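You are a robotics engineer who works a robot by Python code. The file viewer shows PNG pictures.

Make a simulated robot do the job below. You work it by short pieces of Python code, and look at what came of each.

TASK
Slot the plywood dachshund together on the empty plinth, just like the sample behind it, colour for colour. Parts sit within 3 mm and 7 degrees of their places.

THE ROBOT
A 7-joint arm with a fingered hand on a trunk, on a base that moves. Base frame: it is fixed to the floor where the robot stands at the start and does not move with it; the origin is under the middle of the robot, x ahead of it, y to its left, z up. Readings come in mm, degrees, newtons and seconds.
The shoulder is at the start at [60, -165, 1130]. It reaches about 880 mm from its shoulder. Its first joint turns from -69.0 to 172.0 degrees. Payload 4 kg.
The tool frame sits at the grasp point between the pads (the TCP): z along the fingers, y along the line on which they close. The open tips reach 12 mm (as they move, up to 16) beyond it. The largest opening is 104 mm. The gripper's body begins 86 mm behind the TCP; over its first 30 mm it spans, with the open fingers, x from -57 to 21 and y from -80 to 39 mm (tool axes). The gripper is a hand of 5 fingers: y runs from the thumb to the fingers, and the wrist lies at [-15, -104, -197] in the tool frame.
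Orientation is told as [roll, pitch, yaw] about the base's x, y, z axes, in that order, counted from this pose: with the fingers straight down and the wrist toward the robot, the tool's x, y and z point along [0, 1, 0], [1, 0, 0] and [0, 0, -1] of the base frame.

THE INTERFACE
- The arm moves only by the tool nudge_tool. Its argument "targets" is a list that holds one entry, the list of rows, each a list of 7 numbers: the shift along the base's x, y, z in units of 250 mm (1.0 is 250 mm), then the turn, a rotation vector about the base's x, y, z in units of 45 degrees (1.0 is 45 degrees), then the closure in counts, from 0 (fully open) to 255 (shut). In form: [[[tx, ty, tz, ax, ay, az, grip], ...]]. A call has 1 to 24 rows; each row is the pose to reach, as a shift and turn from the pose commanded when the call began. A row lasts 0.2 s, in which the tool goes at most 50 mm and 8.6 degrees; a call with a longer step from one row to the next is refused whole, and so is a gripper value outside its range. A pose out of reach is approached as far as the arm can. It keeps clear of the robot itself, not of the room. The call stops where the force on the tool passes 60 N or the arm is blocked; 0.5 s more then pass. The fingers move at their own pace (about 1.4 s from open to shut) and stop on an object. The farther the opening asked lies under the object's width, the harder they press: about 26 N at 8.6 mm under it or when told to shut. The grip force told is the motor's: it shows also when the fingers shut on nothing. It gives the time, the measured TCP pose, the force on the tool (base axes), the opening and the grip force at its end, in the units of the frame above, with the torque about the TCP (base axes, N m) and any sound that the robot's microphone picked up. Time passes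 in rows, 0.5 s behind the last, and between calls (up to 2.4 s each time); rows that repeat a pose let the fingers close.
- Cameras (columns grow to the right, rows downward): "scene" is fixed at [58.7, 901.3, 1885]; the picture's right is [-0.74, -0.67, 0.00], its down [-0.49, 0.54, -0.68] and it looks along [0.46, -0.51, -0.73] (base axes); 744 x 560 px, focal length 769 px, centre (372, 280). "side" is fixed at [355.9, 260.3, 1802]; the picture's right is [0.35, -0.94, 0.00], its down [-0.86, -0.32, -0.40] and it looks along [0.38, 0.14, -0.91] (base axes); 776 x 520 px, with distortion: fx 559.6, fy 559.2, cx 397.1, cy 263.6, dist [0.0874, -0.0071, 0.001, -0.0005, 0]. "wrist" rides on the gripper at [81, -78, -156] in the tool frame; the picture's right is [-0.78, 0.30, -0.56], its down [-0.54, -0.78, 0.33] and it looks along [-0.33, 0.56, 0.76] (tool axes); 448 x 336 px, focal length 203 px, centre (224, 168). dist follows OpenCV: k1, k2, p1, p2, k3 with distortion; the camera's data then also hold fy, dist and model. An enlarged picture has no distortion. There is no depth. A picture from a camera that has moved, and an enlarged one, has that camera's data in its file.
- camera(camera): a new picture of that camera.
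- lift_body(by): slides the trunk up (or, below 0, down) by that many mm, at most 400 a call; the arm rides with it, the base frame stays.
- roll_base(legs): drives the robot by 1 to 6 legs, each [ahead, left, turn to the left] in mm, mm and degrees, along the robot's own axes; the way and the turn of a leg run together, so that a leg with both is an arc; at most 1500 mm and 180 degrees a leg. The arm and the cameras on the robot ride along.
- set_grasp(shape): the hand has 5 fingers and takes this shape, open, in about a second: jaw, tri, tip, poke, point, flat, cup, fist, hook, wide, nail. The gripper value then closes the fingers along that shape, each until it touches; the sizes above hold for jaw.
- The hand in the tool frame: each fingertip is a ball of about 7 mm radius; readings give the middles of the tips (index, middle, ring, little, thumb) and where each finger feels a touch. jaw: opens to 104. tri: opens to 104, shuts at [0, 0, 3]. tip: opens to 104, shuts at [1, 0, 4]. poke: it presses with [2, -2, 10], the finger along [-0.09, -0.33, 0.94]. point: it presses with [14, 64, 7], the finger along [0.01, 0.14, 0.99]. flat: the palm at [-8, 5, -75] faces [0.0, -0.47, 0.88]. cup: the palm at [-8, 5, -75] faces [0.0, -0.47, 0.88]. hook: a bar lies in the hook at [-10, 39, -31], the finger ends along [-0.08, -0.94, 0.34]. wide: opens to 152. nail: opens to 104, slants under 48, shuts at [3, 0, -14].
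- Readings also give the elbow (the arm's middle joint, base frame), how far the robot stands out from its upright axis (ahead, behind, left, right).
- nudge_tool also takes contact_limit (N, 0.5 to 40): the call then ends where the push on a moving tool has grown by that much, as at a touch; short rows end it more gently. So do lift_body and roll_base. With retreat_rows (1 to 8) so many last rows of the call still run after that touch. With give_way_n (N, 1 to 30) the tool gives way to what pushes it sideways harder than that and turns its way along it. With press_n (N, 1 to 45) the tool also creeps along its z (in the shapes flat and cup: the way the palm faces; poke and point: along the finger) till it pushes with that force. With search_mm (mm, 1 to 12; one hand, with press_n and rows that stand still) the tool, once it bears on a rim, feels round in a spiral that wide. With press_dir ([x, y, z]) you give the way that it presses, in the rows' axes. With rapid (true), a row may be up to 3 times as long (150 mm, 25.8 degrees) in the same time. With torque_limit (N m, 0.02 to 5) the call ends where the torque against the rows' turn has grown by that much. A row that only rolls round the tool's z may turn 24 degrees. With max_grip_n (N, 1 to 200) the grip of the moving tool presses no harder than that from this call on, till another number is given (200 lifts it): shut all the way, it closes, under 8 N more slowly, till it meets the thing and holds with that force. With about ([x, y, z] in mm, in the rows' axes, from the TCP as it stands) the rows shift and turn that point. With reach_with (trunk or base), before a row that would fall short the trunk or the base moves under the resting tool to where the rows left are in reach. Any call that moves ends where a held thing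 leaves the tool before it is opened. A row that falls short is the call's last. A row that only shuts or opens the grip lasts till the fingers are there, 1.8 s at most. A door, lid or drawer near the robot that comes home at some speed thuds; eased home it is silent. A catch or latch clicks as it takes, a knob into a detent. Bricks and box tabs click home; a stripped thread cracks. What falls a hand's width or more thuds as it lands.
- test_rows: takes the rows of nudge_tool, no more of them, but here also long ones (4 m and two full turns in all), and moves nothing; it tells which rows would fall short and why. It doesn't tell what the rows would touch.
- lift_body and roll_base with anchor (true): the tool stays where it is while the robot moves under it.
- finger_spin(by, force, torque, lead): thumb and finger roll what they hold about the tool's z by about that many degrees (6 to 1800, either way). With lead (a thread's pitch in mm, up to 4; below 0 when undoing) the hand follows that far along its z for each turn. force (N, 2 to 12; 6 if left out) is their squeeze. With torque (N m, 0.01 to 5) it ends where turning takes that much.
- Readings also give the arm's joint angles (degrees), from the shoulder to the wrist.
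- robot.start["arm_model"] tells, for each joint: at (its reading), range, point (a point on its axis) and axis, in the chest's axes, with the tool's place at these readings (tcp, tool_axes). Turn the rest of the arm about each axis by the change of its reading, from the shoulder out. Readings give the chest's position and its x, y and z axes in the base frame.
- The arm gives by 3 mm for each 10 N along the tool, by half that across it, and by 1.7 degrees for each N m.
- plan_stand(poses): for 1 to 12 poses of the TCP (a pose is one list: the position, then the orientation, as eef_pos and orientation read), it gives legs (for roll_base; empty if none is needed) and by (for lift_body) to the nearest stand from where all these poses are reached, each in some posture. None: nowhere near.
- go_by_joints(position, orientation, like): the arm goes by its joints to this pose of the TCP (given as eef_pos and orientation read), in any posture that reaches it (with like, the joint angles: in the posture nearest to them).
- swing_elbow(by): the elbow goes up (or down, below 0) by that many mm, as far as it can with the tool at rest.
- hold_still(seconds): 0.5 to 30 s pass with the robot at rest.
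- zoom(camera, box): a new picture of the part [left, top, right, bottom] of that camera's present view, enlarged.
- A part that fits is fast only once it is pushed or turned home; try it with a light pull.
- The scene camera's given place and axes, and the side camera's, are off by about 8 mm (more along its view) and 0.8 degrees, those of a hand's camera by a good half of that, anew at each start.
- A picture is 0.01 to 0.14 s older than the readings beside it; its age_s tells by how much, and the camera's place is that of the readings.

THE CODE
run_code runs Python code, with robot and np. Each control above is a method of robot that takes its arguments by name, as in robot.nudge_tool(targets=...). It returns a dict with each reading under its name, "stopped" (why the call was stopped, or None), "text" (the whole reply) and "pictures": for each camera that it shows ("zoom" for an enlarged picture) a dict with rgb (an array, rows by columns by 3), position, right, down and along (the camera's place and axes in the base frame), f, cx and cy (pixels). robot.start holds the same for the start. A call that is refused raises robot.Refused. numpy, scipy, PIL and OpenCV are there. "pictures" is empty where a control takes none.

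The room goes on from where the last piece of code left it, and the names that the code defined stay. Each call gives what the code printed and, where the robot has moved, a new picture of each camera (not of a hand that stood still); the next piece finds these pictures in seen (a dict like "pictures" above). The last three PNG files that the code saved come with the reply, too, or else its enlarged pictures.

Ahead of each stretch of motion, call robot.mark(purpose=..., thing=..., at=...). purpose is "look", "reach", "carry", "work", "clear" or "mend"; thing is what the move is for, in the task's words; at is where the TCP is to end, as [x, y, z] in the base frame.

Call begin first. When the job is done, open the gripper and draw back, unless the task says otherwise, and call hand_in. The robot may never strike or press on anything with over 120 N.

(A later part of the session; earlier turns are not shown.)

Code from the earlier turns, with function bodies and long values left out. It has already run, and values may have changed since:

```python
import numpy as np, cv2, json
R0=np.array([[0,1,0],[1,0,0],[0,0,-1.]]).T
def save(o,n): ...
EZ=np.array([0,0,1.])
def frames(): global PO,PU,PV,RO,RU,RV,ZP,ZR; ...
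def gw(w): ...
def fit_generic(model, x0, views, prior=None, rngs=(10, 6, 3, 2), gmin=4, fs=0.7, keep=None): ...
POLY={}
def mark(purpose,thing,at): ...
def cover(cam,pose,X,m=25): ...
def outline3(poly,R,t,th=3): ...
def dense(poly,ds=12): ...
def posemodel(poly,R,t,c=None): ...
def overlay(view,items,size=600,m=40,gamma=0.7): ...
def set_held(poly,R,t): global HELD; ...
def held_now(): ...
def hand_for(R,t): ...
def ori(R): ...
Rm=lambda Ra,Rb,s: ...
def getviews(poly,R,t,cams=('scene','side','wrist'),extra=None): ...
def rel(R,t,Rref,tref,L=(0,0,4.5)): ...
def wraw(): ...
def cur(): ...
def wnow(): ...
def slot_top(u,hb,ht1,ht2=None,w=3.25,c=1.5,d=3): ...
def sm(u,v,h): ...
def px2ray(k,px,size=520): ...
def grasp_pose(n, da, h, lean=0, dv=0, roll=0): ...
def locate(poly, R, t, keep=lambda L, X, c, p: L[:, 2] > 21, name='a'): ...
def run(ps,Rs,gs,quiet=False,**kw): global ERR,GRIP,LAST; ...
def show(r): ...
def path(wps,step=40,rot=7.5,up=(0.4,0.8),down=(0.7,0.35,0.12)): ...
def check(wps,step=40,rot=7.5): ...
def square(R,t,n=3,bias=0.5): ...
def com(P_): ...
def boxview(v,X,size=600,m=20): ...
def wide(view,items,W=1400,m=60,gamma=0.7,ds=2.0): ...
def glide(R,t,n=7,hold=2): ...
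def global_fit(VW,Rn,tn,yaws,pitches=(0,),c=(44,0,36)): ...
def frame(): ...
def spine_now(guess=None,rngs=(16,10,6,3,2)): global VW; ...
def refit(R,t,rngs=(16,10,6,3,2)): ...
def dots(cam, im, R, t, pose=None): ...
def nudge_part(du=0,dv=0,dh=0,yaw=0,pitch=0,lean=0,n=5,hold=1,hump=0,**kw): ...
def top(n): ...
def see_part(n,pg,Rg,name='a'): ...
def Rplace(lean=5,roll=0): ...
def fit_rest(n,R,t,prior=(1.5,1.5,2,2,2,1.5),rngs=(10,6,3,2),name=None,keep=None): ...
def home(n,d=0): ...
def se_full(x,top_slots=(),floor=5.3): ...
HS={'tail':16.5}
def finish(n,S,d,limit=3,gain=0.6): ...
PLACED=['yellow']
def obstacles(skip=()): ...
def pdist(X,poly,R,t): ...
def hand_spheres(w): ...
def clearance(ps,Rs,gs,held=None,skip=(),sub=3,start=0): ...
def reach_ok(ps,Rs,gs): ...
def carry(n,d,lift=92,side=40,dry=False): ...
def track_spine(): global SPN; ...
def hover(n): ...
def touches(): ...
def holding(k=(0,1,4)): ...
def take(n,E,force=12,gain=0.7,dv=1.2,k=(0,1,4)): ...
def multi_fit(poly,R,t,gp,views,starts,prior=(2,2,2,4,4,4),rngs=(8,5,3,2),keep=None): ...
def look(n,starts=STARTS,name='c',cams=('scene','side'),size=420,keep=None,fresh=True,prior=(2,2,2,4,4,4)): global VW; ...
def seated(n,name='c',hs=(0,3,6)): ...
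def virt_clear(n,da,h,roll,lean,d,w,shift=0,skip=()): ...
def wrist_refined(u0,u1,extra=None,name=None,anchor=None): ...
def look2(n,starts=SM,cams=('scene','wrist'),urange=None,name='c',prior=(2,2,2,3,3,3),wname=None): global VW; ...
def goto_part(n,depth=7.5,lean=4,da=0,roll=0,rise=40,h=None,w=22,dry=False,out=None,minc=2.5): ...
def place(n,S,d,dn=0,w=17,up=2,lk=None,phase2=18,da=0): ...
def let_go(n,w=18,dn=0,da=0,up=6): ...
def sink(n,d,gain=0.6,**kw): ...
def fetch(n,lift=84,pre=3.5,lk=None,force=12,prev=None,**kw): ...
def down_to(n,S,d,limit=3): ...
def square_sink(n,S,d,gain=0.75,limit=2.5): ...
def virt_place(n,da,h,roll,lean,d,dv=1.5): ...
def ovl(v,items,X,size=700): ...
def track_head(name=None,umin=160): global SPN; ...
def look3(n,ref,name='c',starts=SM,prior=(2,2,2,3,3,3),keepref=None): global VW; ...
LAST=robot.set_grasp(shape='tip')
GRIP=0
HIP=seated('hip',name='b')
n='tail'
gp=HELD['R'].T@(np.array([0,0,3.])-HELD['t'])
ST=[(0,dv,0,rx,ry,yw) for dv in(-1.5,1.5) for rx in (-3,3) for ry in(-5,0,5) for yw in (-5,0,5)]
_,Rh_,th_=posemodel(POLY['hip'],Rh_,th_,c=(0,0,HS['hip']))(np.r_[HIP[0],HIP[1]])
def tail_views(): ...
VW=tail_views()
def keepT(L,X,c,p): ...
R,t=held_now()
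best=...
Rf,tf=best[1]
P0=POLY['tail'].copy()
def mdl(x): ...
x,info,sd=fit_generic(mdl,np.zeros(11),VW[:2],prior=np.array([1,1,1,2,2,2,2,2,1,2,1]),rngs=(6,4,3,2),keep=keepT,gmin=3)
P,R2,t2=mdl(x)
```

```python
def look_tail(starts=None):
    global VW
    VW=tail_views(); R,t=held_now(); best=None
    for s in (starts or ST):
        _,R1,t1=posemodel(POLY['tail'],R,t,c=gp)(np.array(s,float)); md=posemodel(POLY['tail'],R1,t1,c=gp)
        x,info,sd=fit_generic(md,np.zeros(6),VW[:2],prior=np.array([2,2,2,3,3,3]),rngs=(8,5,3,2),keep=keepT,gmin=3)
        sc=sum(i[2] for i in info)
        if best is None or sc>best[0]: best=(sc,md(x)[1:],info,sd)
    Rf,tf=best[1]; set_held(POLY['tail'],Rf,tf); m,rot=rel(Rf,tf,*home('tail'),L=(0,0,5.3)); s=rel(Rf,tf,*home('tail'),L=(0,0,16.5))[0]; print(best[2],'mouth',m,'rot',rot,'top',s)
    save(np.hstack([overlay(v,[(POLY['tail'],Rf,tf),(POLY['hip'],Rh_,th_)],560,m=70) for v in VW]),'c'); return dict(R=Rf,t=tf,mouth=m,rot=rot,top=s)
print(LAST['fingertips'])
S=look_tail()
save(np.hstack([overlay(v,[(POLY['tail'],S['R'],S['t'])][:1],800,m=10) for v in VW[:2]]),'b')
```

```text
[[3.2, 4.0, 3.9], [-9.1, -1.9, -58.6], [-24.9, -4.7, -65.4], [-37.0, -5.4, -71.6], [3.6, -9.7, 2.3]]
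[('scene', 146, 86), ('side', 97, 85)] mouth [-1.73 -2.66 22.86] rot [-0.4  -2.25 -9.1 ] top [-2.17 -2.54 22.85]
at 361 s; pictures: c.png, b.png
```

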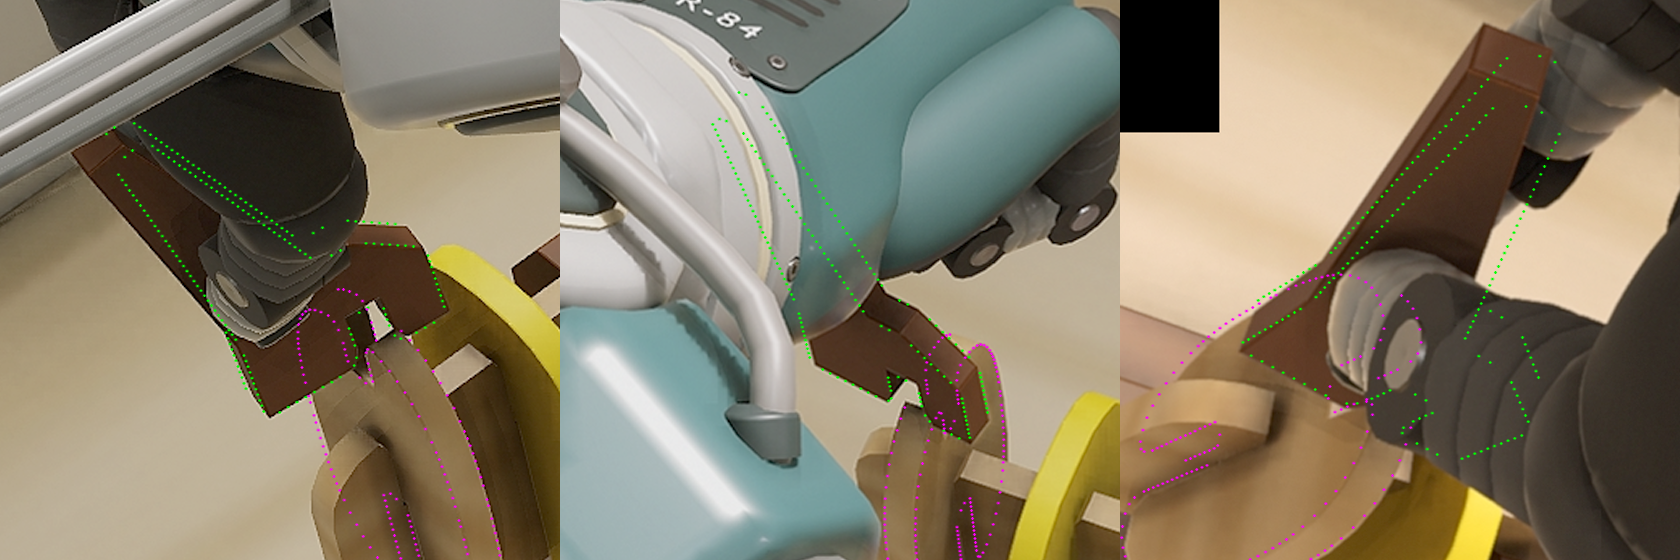

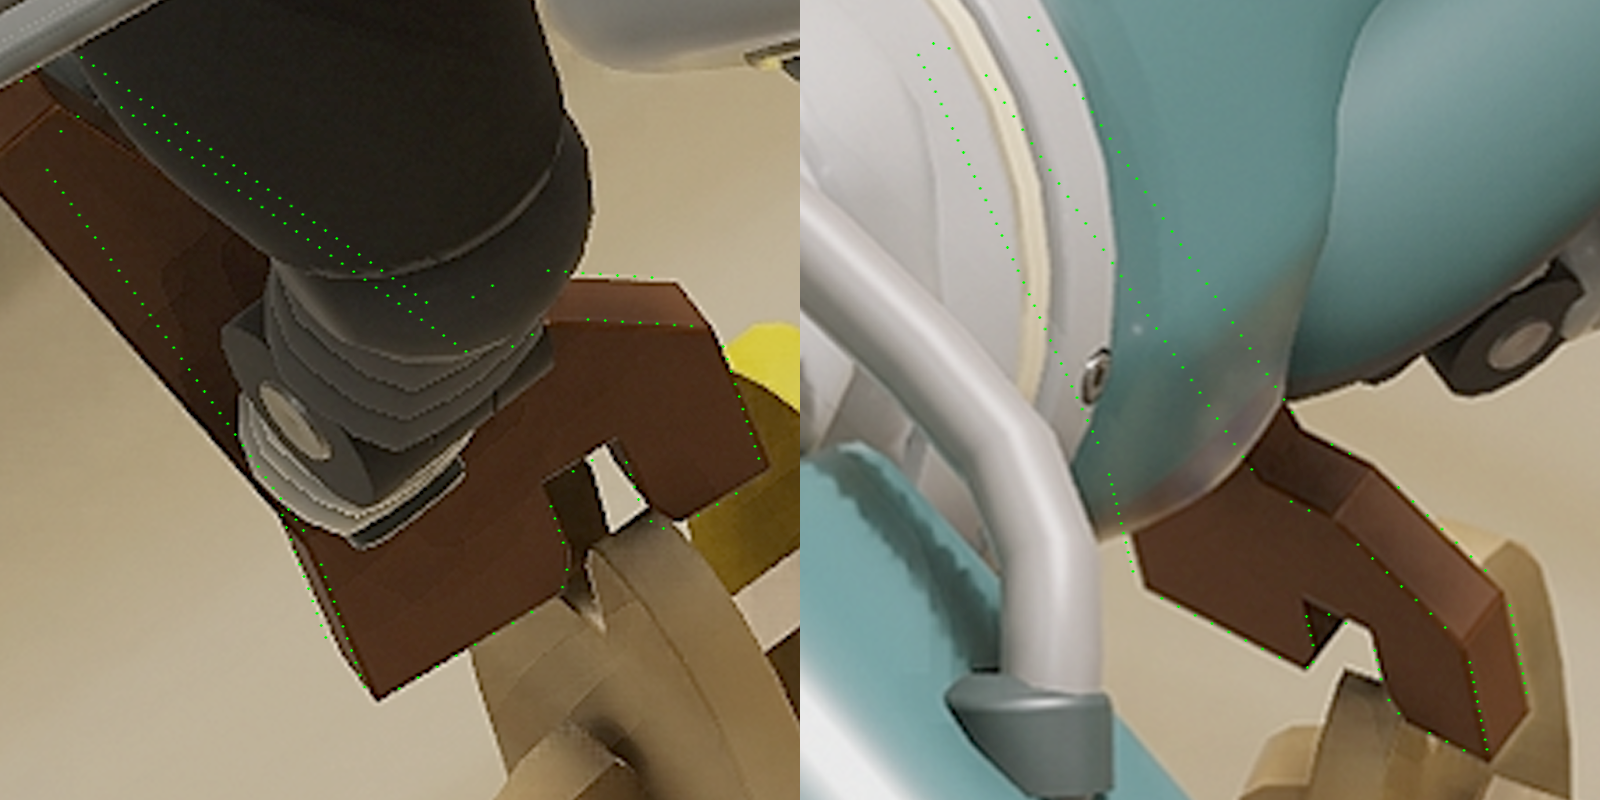

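```python
def wrist_on(view,pr,Rr,tr,keep=None):
    im,_,wp=view; best=None
    for s in [(0,0,0),(1.5,0,0),(-1.5,0,0),(0,1.5,0),(0,-1.5,0)]:
        _,R1,t1=posemodel(pr,Rr,tr)(np.r_[s,0,0,0]); md=posemodel(pr,R1,t1)
        x,info,sd=fit_generic(md,np.zeros(6),[view],prior=np.array([1.,1.,1.,.15,.15,.15]),rngs=(6,4,3,2),gmin=2,keep=keep)
        if best is None or info[0][2]>best[0]: best=(info[0][2],md(x)[1:],info)
    Rf,tf=best[1]; Rd=Rr@Rf.T; print('wrist fix',Rr.T@(tf-tr),best[2]); return (im,'wrist',(tr+Rd@(wp[0]-tf),Rd@wp[1]))
def keepT(L,X,c,p):
    a,h=L[:,0],L[:,2]
    if c=='side': return (h<34)&((a>-9)|(h<8))
    if c=='scene': return ((h<28)|(a>0)|((a<-20)&(a<-21-(h-24)*0.177+1.5)&(h<74)))
    return (h>44)|((a<-12)&(h<8))|((a<-20)&(h<44))
def look_tail(starts,fresh=True,pr=(2,2,2,4,4,4)):
    global VW
    if fresh: VW=tail_views(); VW[2]=wrist_on(VW[2],POLY['hip'],Rh_,th_)
    R,t=held_now(); best=None
    for s in starts:
        _,R1,t1=posemodel(POLY['tail'],R,t,c=gp)(np.array(s,float)); md=posemodel(POLY['tail'],R1,t1,c=gp)
        x,info,sd=fit_generic(md,np.zeros(6),VW,prior=np.array(pr),rngs=(10,6,3,2),keep=keepT,gmin=3)
        sc=sum(i[2] for i in info)
        if best is None or sc>best[0]: best=(sc,md(x)[1:],info,sd)
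    Rf,tf=best[1]; set_held(POLY['tail'],Rf,tf); m,rot=rel(Rf,tf,*home('tail'),L=(0,0,5.3)); s=rel(Rf,tf,*home('tail'),L=(0,0,16.5))[0]; print(best[2],'mouth',m,'rot',rot,'top',s,'grip',HELD['R'].T@(np.array([0,0,3.])-HELD['t']))
    save(np.hstack([overlay(v,[(POLY['tail'],Rf,tf),(POLY['hip'],Rh_,th_)],560,m=70) for v in VW]),'c'); return dict(R=Rf,t=tf,mouth=m,rot=rot,top=s)
S=look_tail([(0,dv,0,rx,ry,yw) for dv in(0,2) for rx in (-9,-6,-3) for ry in(-4,0) for yw in (-3,0,4)])
```

```text
wrist fix [-0.36 -0.64 -0.44] [('wrist', 229, 134)]
[('scene', 165, 143), ('side', 110, 78), ('wrist', 185, 163)] mouth [-1.06 -2.96 23.24] rot [ -1.98  -5.61 -11.61] top [-2.1  -2.46 23.18] grip [-12.44   1.5   40.67]
at 361 s; pictures: c.png
```

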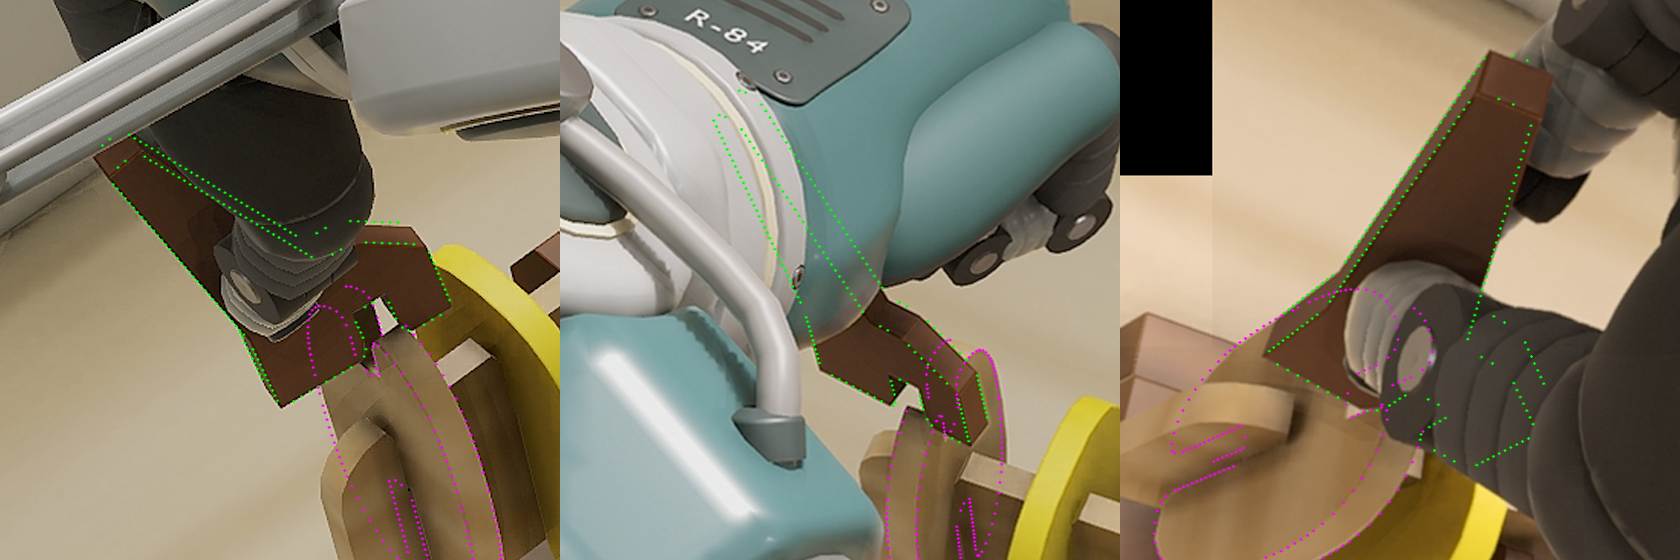

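```python
pt,Rt=hand_for(*home(n,29)); p0,Rh0=cur(); print(home(n)[0].T@(pt-p0),ori(Rt))
mark('mend','tail',pt)
f=0.85; pe=np.r_[(p0+f*(pt-p0))[:2],pt[2]]
run([p0+3*EZ,p0+0.6*(pe-p0)+1.8*EZ,pe],[Rm(Rh0,Rt,0.05),Rm(Rh0,Rt,0.5),Rm(Rh0,Rt,f)],[GRIP]*3); print(LAST['fingertips'])
ST2=[(0,dv,0,rx,ry,yw) for dv in(-1,1) for rx in (-3,2) for ry in(-2,3) for yw in (-4,0,5,10)]
S=look_tail(ST2)
```

```text
[ 4.11 -1.12  7.21] [ 6.17 -8.13  1.95]
pos [791.4, 522.0, 977.7] ori [5.5, -7.5, 0.0] F [-0.1, -0.6, -0.5] T [0.01, 0.03, 0.0] w 1.6 gf 9.7 stop 
    ['touch: [[3.2, 0.8, 4.4], -, -, -, [3.2, -4.2, 2.9]]']
  off aim [-0.14 -1.93  0.05] off command [-0.14 -1.93  0.05]
[[3.1, 4.6, 4.4], [-9.1, -1.9, -58.6], [-24.9, -4.7, -65.4], [-37.0, -5.4, -71.6], [3.6, -9.7, 2.3]]
wrist fix [ 0.84 -1.47 -0.33] [('wrist', 222, 137)]
[('scene', 173, 147), ('side', 88, 44), ('wrist', 177, 158)] mouth [ 1.16 -1.4  28.34] rot [-0.61 -0.72 -1.69] top [ 1.02 -1.28 28.34] grip [-11.86   2.22  41.55]
at 362 s; pictures: scene, wrist, side, c.png
```

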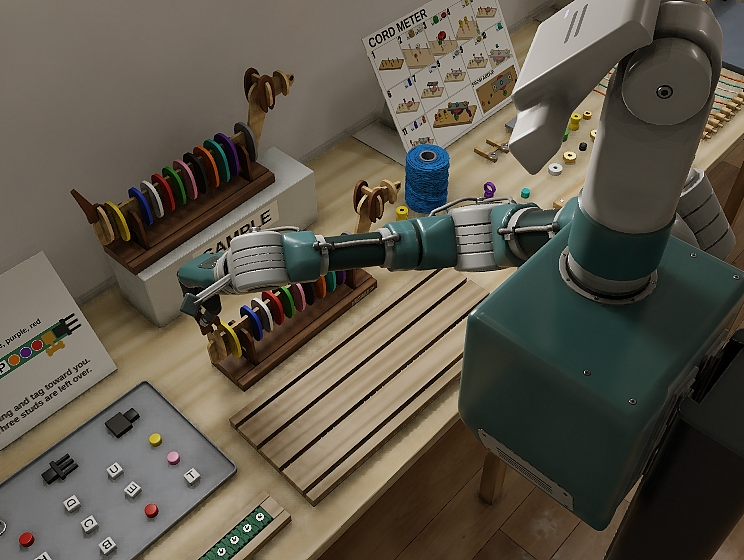

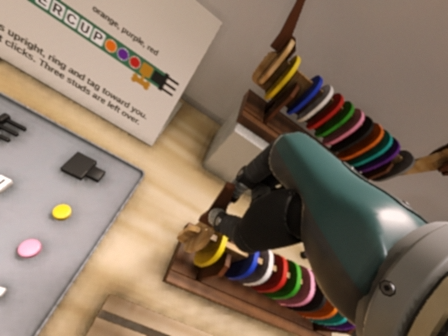

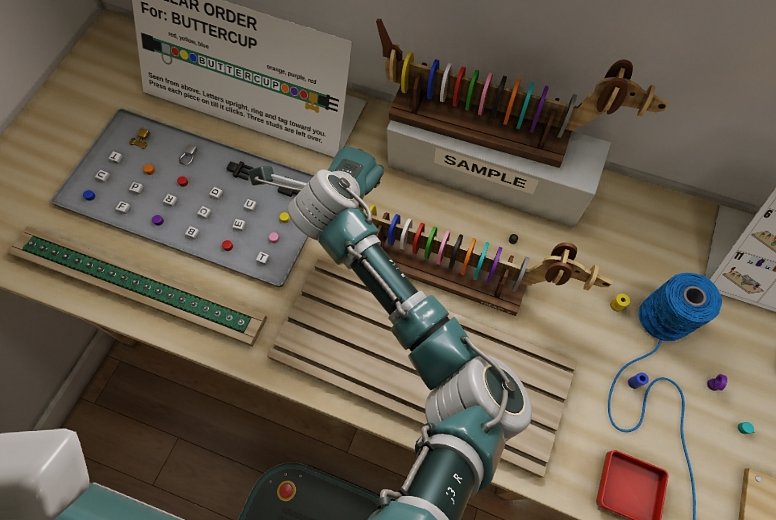

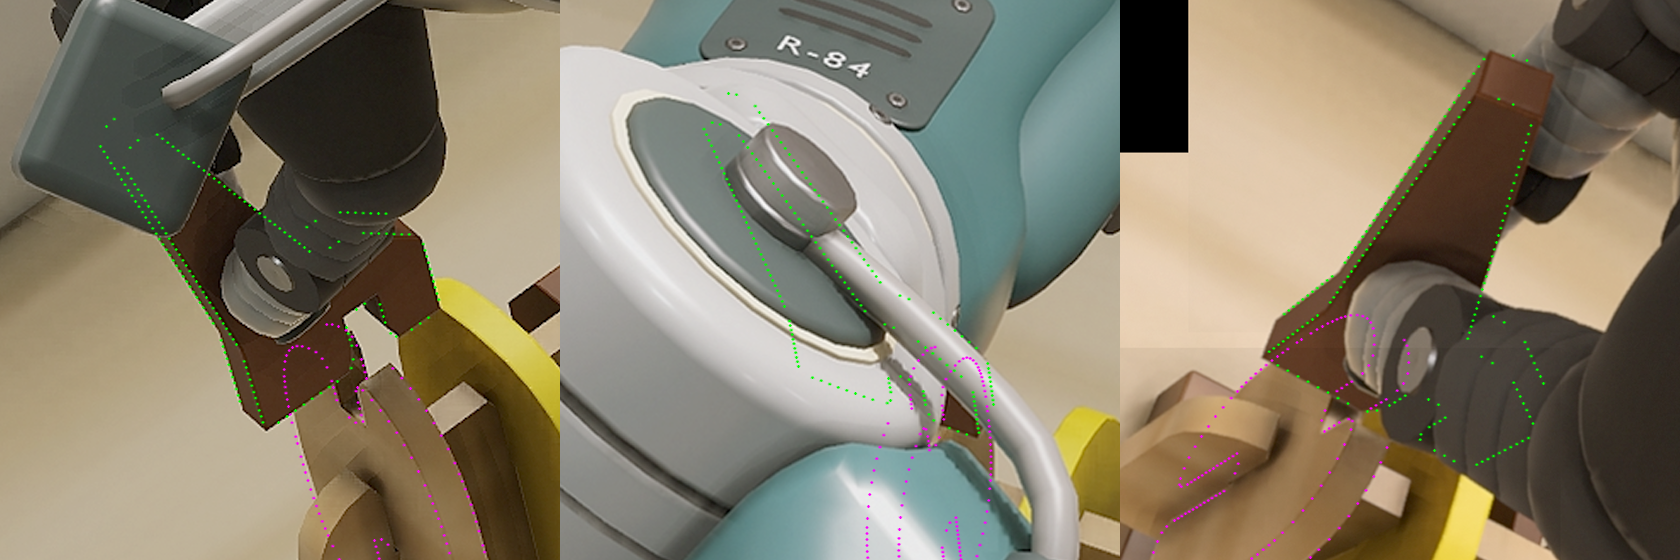

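```python
_k=keepT
def keepT(L,X,c,p):
    if c=='side': return (L[:,0]>8)&(L[:,2]<10)&SIDEOK
    if c=='scene': return _k(L,X,c,p)&(L[:,2]<48)
    return _k(L,X,c,p)
SIDEOK=False
S=look_tail([(0,0,0,0,0,0),(0,0,1,0,0,0),(0,0,0,2,0,0),(0,0,0,-2,0,0)],fresh=False,pr=(1,1,.7,2,2,2))
pt,Rt=hand_for(*home(n,26)); p0,Rh0=cur(); sh=np.r_[(pt-p0)[:2],0]*0.7+0.2*PV; print(home(n)[0].T@(pt-p0))
run([p0+sh*0.7-0.8*EZ,p0+sh-(S['top'][2]-26.5)*EZ],[Rm(Rh0,Rt,.7),Rt],[GRIP]*2)
S=look_tail([(0,dv,0,rx,0,yw) for dv in(-1,1) for rx in (-2,2) for yw in (-3,0,3)],pr=(1.5,1.5,.8,2,2,2))
```

```text
[('scene', 155, 133), ('wrist', 177, 160)] mouth [ 1.07 -1.59 28.58] rot [-0.56 -0.72 -1.78] top [ 0.93 -1.48 28.57] grip [-11.78   2.43  41.31]
[-0.66  0.85 -2.41]
pos [791.8, 521.0, 976.4] ori [6.6, -8.3, 1.7] F [0.5, -0.4, -0.2] T [-0.02, -0.04, -0.01] w 1.2 gf 9.9 stop 
    ['touch: [[2.7, 1.0, 3.7], -, -, -, [1.8, -5.1, 2.3]]']
  off aim [-0.58 -0.11  0.02] off command [-0.72 -2.04  0.06]
wrist fix [-0.11 -1.47 -0.13] [('wrist', 227, 151)]
[('scene', 161, 134), ('wrist', 179, 153)] mouth [ 0.13  0.08 26.87] rot [ 0.37 -0.03  0.12] top [ 0.13  0.   26.87] grip [-11.58   1.97  40.79]
at 362 s; pictures: scene, wrist, side, c.png
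```

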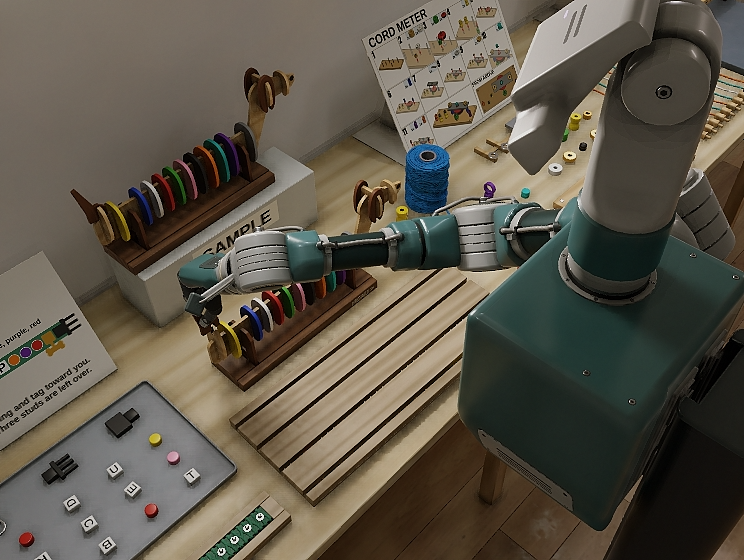

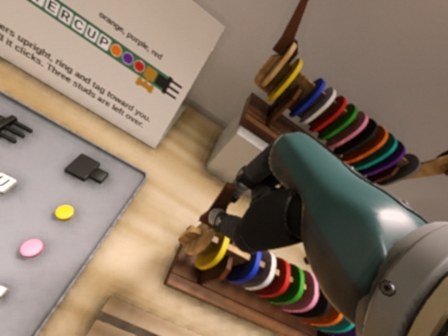

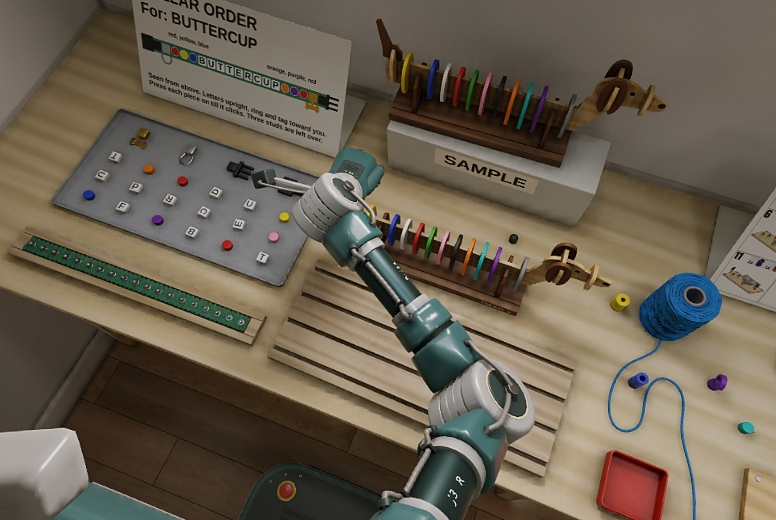

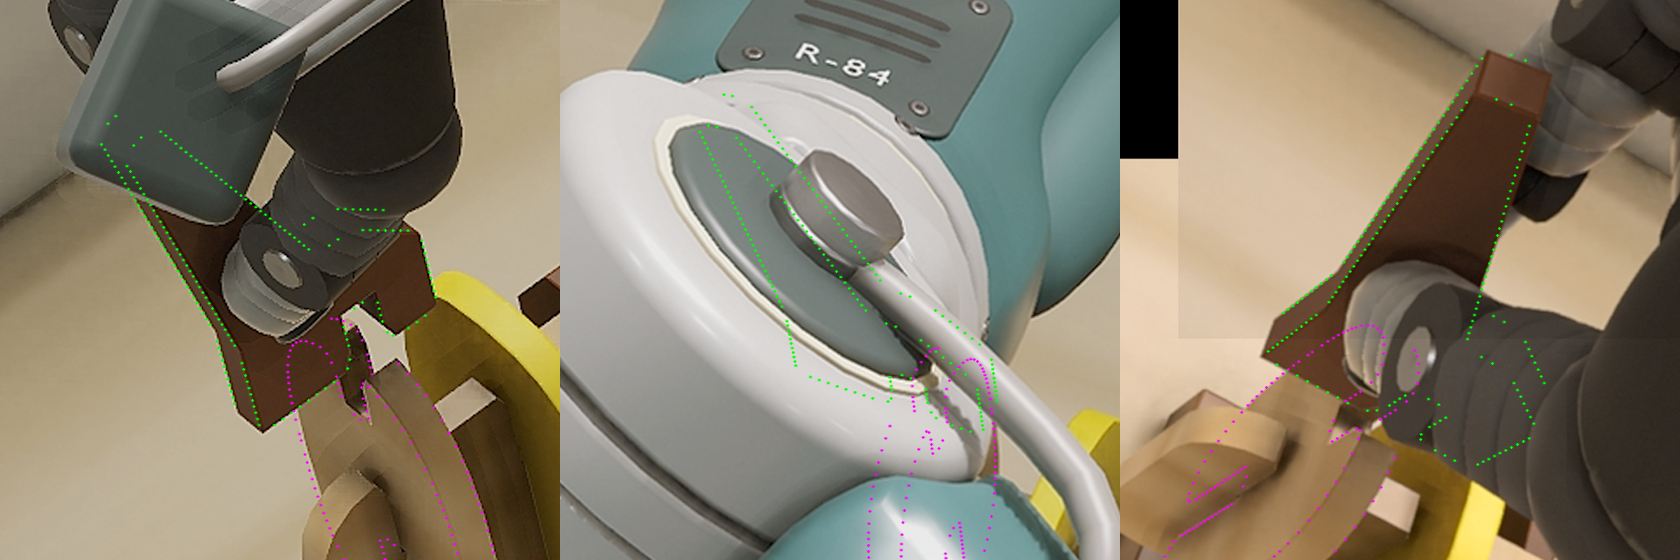

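```python
mark('carry','tail',hand_for(*home(n,0))[0])
p0,Rh0=cur(); D=S['top'][2]-14.5; dz=np.r_[1,2.5,4,5.5,7.5,10,D]
run([p0-EZ*z for z in dz],[Rh0]*len(dz),[GRIP]*len(dz),contact_limit=1.8); print(LAST['fingertips'])
ST3=[(0,dv,0,rx,ry,yw) for dv in(-1,1) for rx in (-2,2) for ry in (-3,1) for yw in (-4,0,4)]
S=look_tail(ST3,pr=(1.5,1.5,.8,3,3,3))
```

```text
pos [791.2, 520.4, 964.7] ori [6.5, -8.3, 1.8] F [0.1, -0.3, -0.4] T [0.03, 0.02, -0.02] w 0.9 gf 9.5 stop 
    ['touch: [[3.1, 1.5, 4.7], -, -, -, [1.8, -5.4, 2.7]]']
  off aim [-0.21  0.32  0.26] off command [-0.93 -1.72  0.32]
[[3.1, 4.6, 4.4], [-9.1, -1.9, -58.6], [-24.9, -4.7, -65.4], [-37.0, -5.4, -71.6], [2.4, -10.2, 3.0]]
wrist fix [-0.93 -0.9  -0.53] [('wrist', 211, 128)]
[('scene', 150, 139), ('wrist', 180, 150)] mouth [ 0.66  1.92 14.73] rot [ 0.88 -0.13  2.66] top [ 0.64  1.75 14.73] grip [-12.4    0.69  40.85]
at 364 s; pictures: scene, wrist, side, c.png
```

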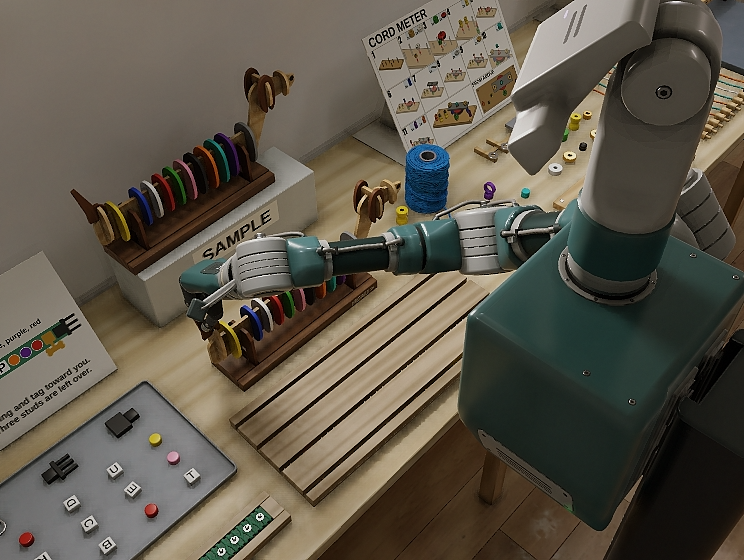

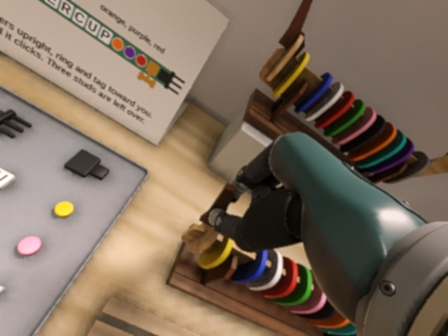

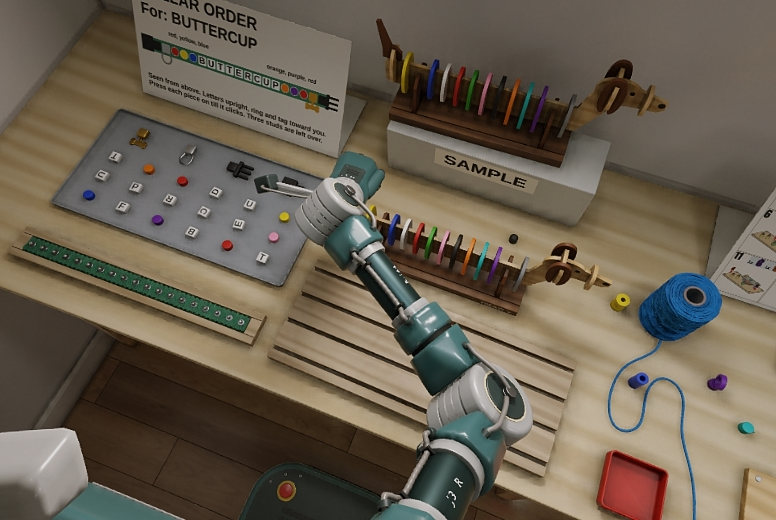

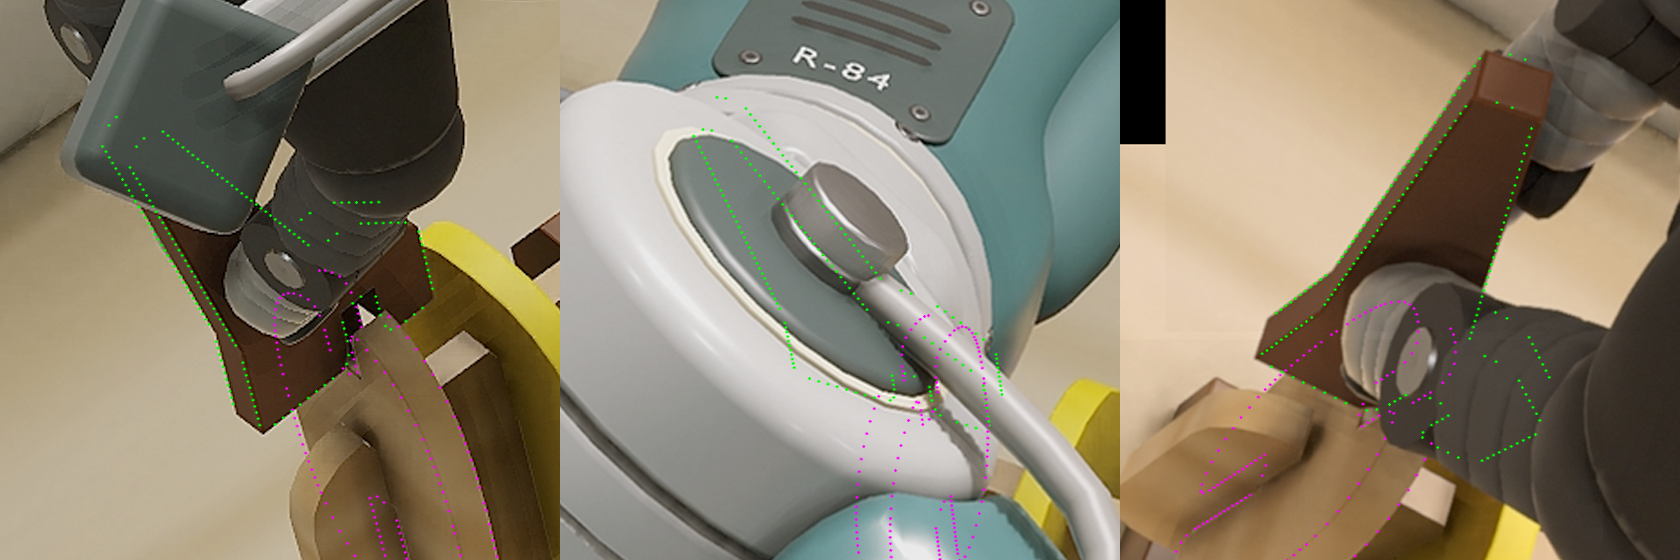

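```python
pt,Rt=hand_for(*home(n,14.7)); p0,Rh0=cur(); print(home(n)[0].T@(pt-p0)); sh=np.r_[(pt-p0)[:2],0]*0.6
dz=np.r_[0.3,1.2,2.7,4.2,6,8,10,12,13.5,15]; ss=[0.7]+[1]*(len(dz)-1)
run([p0+sh*s-EZ*z for s,z in zip(ss,dz)],[Rm(Rh0,Rt,0.85*s) for s in ss],[GRIP]*len(dz),contact_limit=1.8); print(LAST['fingertips'])
S=look_tail(ST3,pr=(1.5,1.5,1,3,3,3))
```

```text
[-0.59 -0.77 -0.  ]
pos [791.6, 522.4, 949.2] ori [6.2, -7.6, -0.4] F [0.3, -0.1, 0.2] T [-0.03, 0.03, -0.03] w 0.9 gf 10.1 stop stopped in row 10: the force on the tool changed by as much as was ask
    ['touch: [[3.2, 1.4, 3.8], -, -, -, [1.9, -4.8, 3.1]]']
  off aim [-0.36  1.91  1.21] off command [0. 0. 0.]
[[2.8, 5.1, 5.1], [-9.1, -1.9, -58.6], [-24.9, -4.7, -65.4], [-37.0, -5.4, -71.6], [2.4, -10.2, 3.0]]
wrist fix [-0.6  -0.24  0.1 ] [('wrist', 219, 120)]
[('scene', 97, 55), ('wrist', 183, 152)] mouth [-0.51 -0.87  1.38] rot [-2.16 -1.05  0.08] top [-0.72 -0.45  1.37] grip [-12.95   0.08  40.67]
at 367 s; pictures: scene, wrist, side, c.png
```

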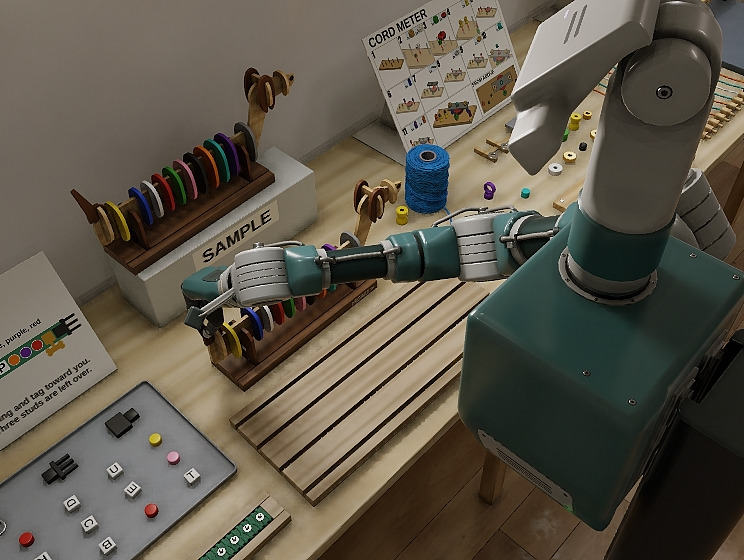

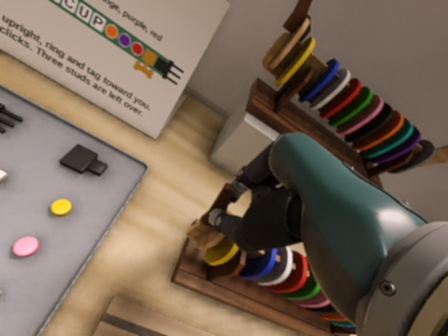

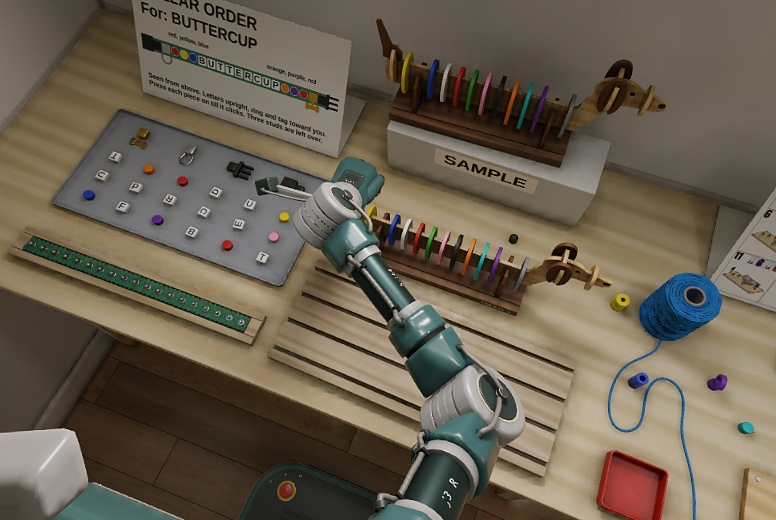

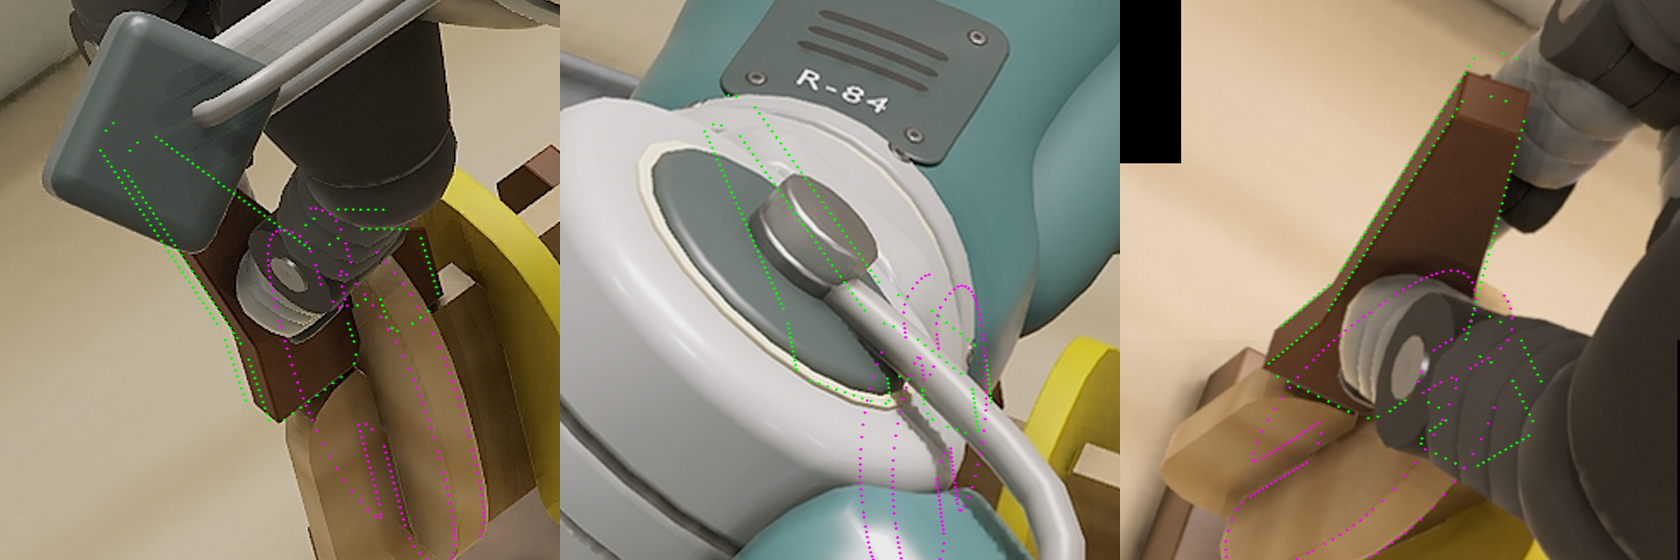

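```python
S=look_tail([(du,dv,dh,rx,ry,0) for du in (0,1) for dv in(0,1) for dh in (-1,-2.5) for rx in (0,2) for ry in (0,2)],fresh=False,pr=(1.5,1.5,1,3,3,3))
```

```text
[('scene', 95, 52), ('wrist', 183, 153)] mouth [-0.35 -0.62  0.93] rot [-2.34 -1.02  0.07] top [-0.55 -0.16  0.92] grip [-13.12  -0.3   41.11]
at 367 s; pictures: c.png
```

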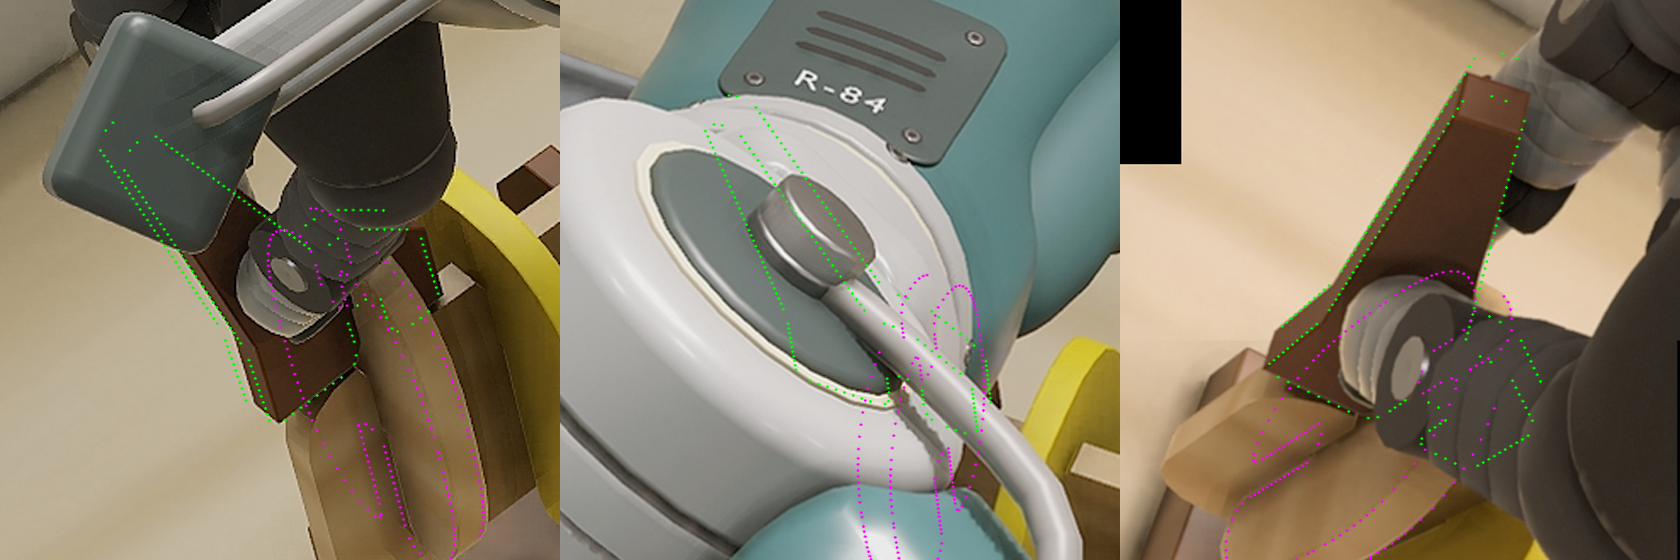

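```python
p0,Rh0=cur(); pe=np.array([585.,470.,1040.]); Re=R0.copy()
mark('clear','tail',pe)
PLACED.append('tail')
wps=[(p0+30*EZ,Rh0,gw(40)),(p0+62*EZ-6*PV,Rh0,gw(60)),(p0+88*EZ-70*PV,Rm(Rh0,Re,0.4),gw(90)),(pe,Re,0)]
_g=GRIP; GRIP=gw(28); ps,Rs,gs=path(wps,step=36,up=(0.2,0.45,0.75),down=(0.7,0.4,0.15))
ps=np.vstack([p0,p0+1*EZ,ps]); Rs=[Rh0,Rh0]+list(Rs); gs=np.r_[gw(16),gw(28),gs]
reach_ok(ps,Rs,gs); c=clearance(ps,Rs,gs,start=1); GRIP=_g; print(len(ps),gs); assert c>1.5
run(ps,Rs,gs)
track_spine(); seated('hip',name=None); seated('tail',name='c',hs=(-1,1,3))
```

```text
clearance [(('hand', 'tail'), (5.5, 1)), (('hand', 'hip'), (10.0, 1)), (('hand', 'spine'), (31.2, 1)), (('hand', 'yellow'), (34.8, 1))]
14 [216. 186. 181. 167. 136.  83.  49.  30.  17.   8.   3.   0.   0.   0.]
pos [587.1, 469.0, 1039.4] ori [-0.2, 0.1, -0.3] F [-1.0, 0.3, 0.5] T [0.01, 0.07, 0.03] w 98.5 gf 0.1 stop 
  off aim [ 1.09 -1.47 -0.48] off command [ 1.09 -1.47 -0.48]
spine rest [ 0.33  0.05 -0.01  0.01 -0.02 -0.04] [('scene', 1168, 800), ('side', 1373, 848)]
spine now [array([-0.2 ,  0.71, -0.45]), array([-0.2 ,  0.29,  0.34])]
hip seated off [-0.2   0.16  0.43] [-2.    0.49  0.28] [('scene', 197, 172), ('side', 243, 184)]
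tail seated off [-1.6   0.51 -0.44] [ 0.41 -5.07  0.83] [('scene', 238, 167), ('side', 271, 224)]
at 372 s; pictures: scene, wrist, side, c.png
```

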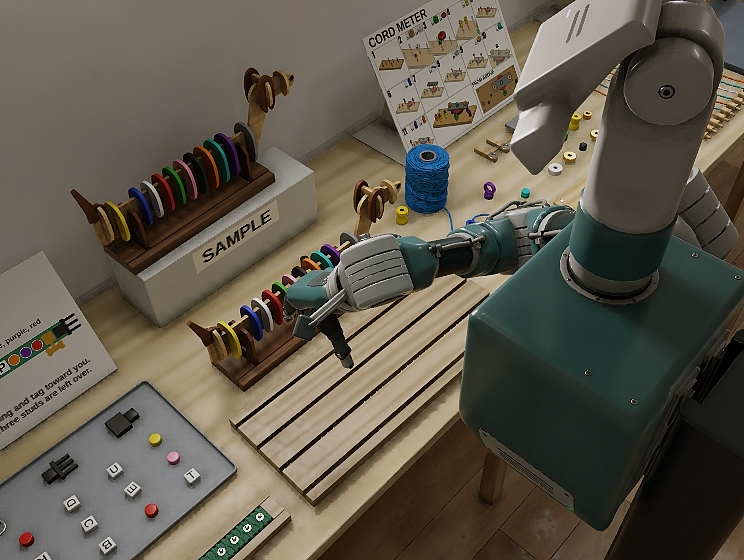

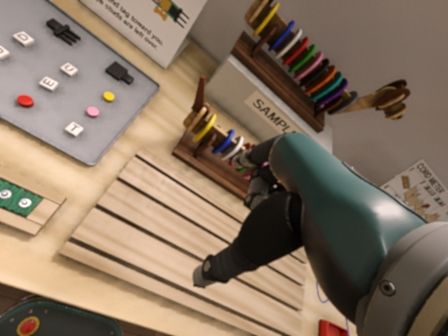

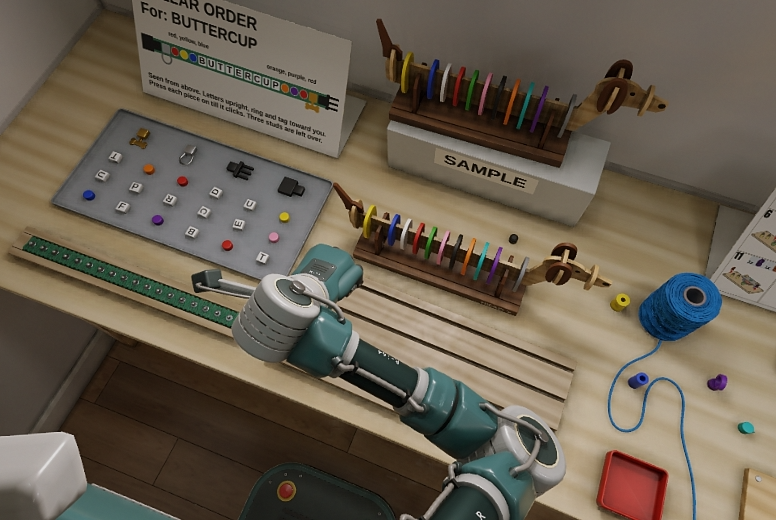

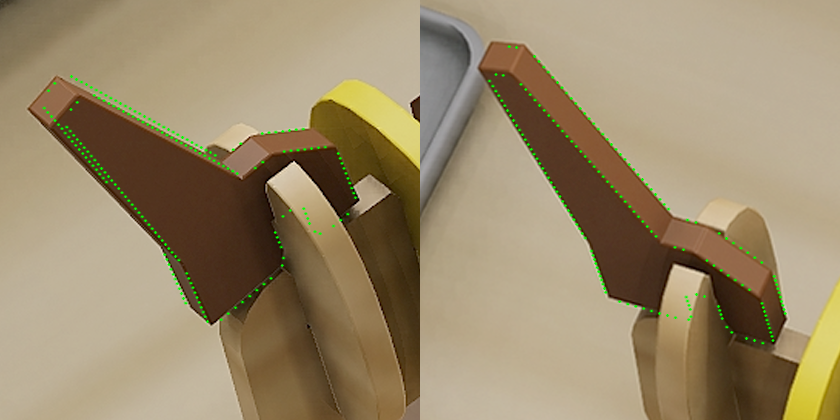

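```python
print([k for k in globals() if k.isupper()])
def fit_tail_at(R,t,cams=('scene','side'),starts=None,poly=None):
    poly=POLY['tail'] if poly is None else poly
    vs=getviews(poly,R,t,cams,extra=np.array([t+R@[-40,0,85]]))
    st=starts or [(du,0,dh,0,ry,0) for du in(-2,0) for dh in(-1,0.5) for ry in(-9,-7,-5,-3,0)]
    sc,(Rf,tf),info,s=multi_fit(poly,R,t,(0,0,16.5),vs,st,prior=(2,1,2,2,3,2))
    return Rf,tf,vs,info
Rf,tf,vs,info=fit_tail_at(*home('tail')); print(info,[rel(Rf,tf,*home('tail'),L=L) for L in((0,0,16.5),(-11,0,32),(-9,0,42))])
save(np.hstack([overlay(v,[(POLY['tail'],Rf,tf)],750,m=30) for v in vs]),'a')
```

```text
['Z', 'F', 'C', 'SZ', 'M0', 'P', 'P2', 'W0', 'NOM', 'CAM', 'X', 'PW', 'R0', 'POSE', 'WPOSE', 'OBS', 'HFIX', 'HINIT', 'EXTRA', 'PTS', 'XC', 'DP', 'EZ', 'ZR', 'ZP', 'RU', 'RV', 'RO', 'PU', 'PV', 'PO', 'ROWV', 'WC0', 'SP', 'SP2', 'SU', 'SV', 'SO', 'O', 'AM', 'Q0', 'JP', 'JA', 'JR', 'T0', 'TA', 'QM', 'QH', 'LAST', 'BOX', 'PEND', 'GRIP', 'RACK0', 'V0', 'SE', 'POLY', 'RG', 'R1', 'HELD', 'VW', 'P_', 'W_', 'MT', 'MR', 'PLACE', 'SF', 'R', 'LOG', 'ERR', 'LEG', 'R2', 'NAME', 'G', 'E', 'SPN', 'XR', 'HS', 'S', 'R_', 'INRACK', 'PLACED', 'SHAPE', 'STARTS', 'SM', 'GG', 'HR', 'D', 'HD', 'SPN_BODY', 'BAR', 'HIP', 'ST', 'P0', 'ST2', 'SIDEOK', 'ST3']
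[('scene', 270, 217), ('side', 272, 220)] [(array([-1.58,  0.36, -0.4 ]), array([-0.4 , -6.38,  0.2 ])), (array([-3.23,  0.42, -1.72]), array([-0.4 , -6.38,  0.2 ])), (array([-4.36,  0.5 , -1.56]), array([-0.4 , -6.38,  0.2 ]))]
at 372 s; pictures: a.png
```

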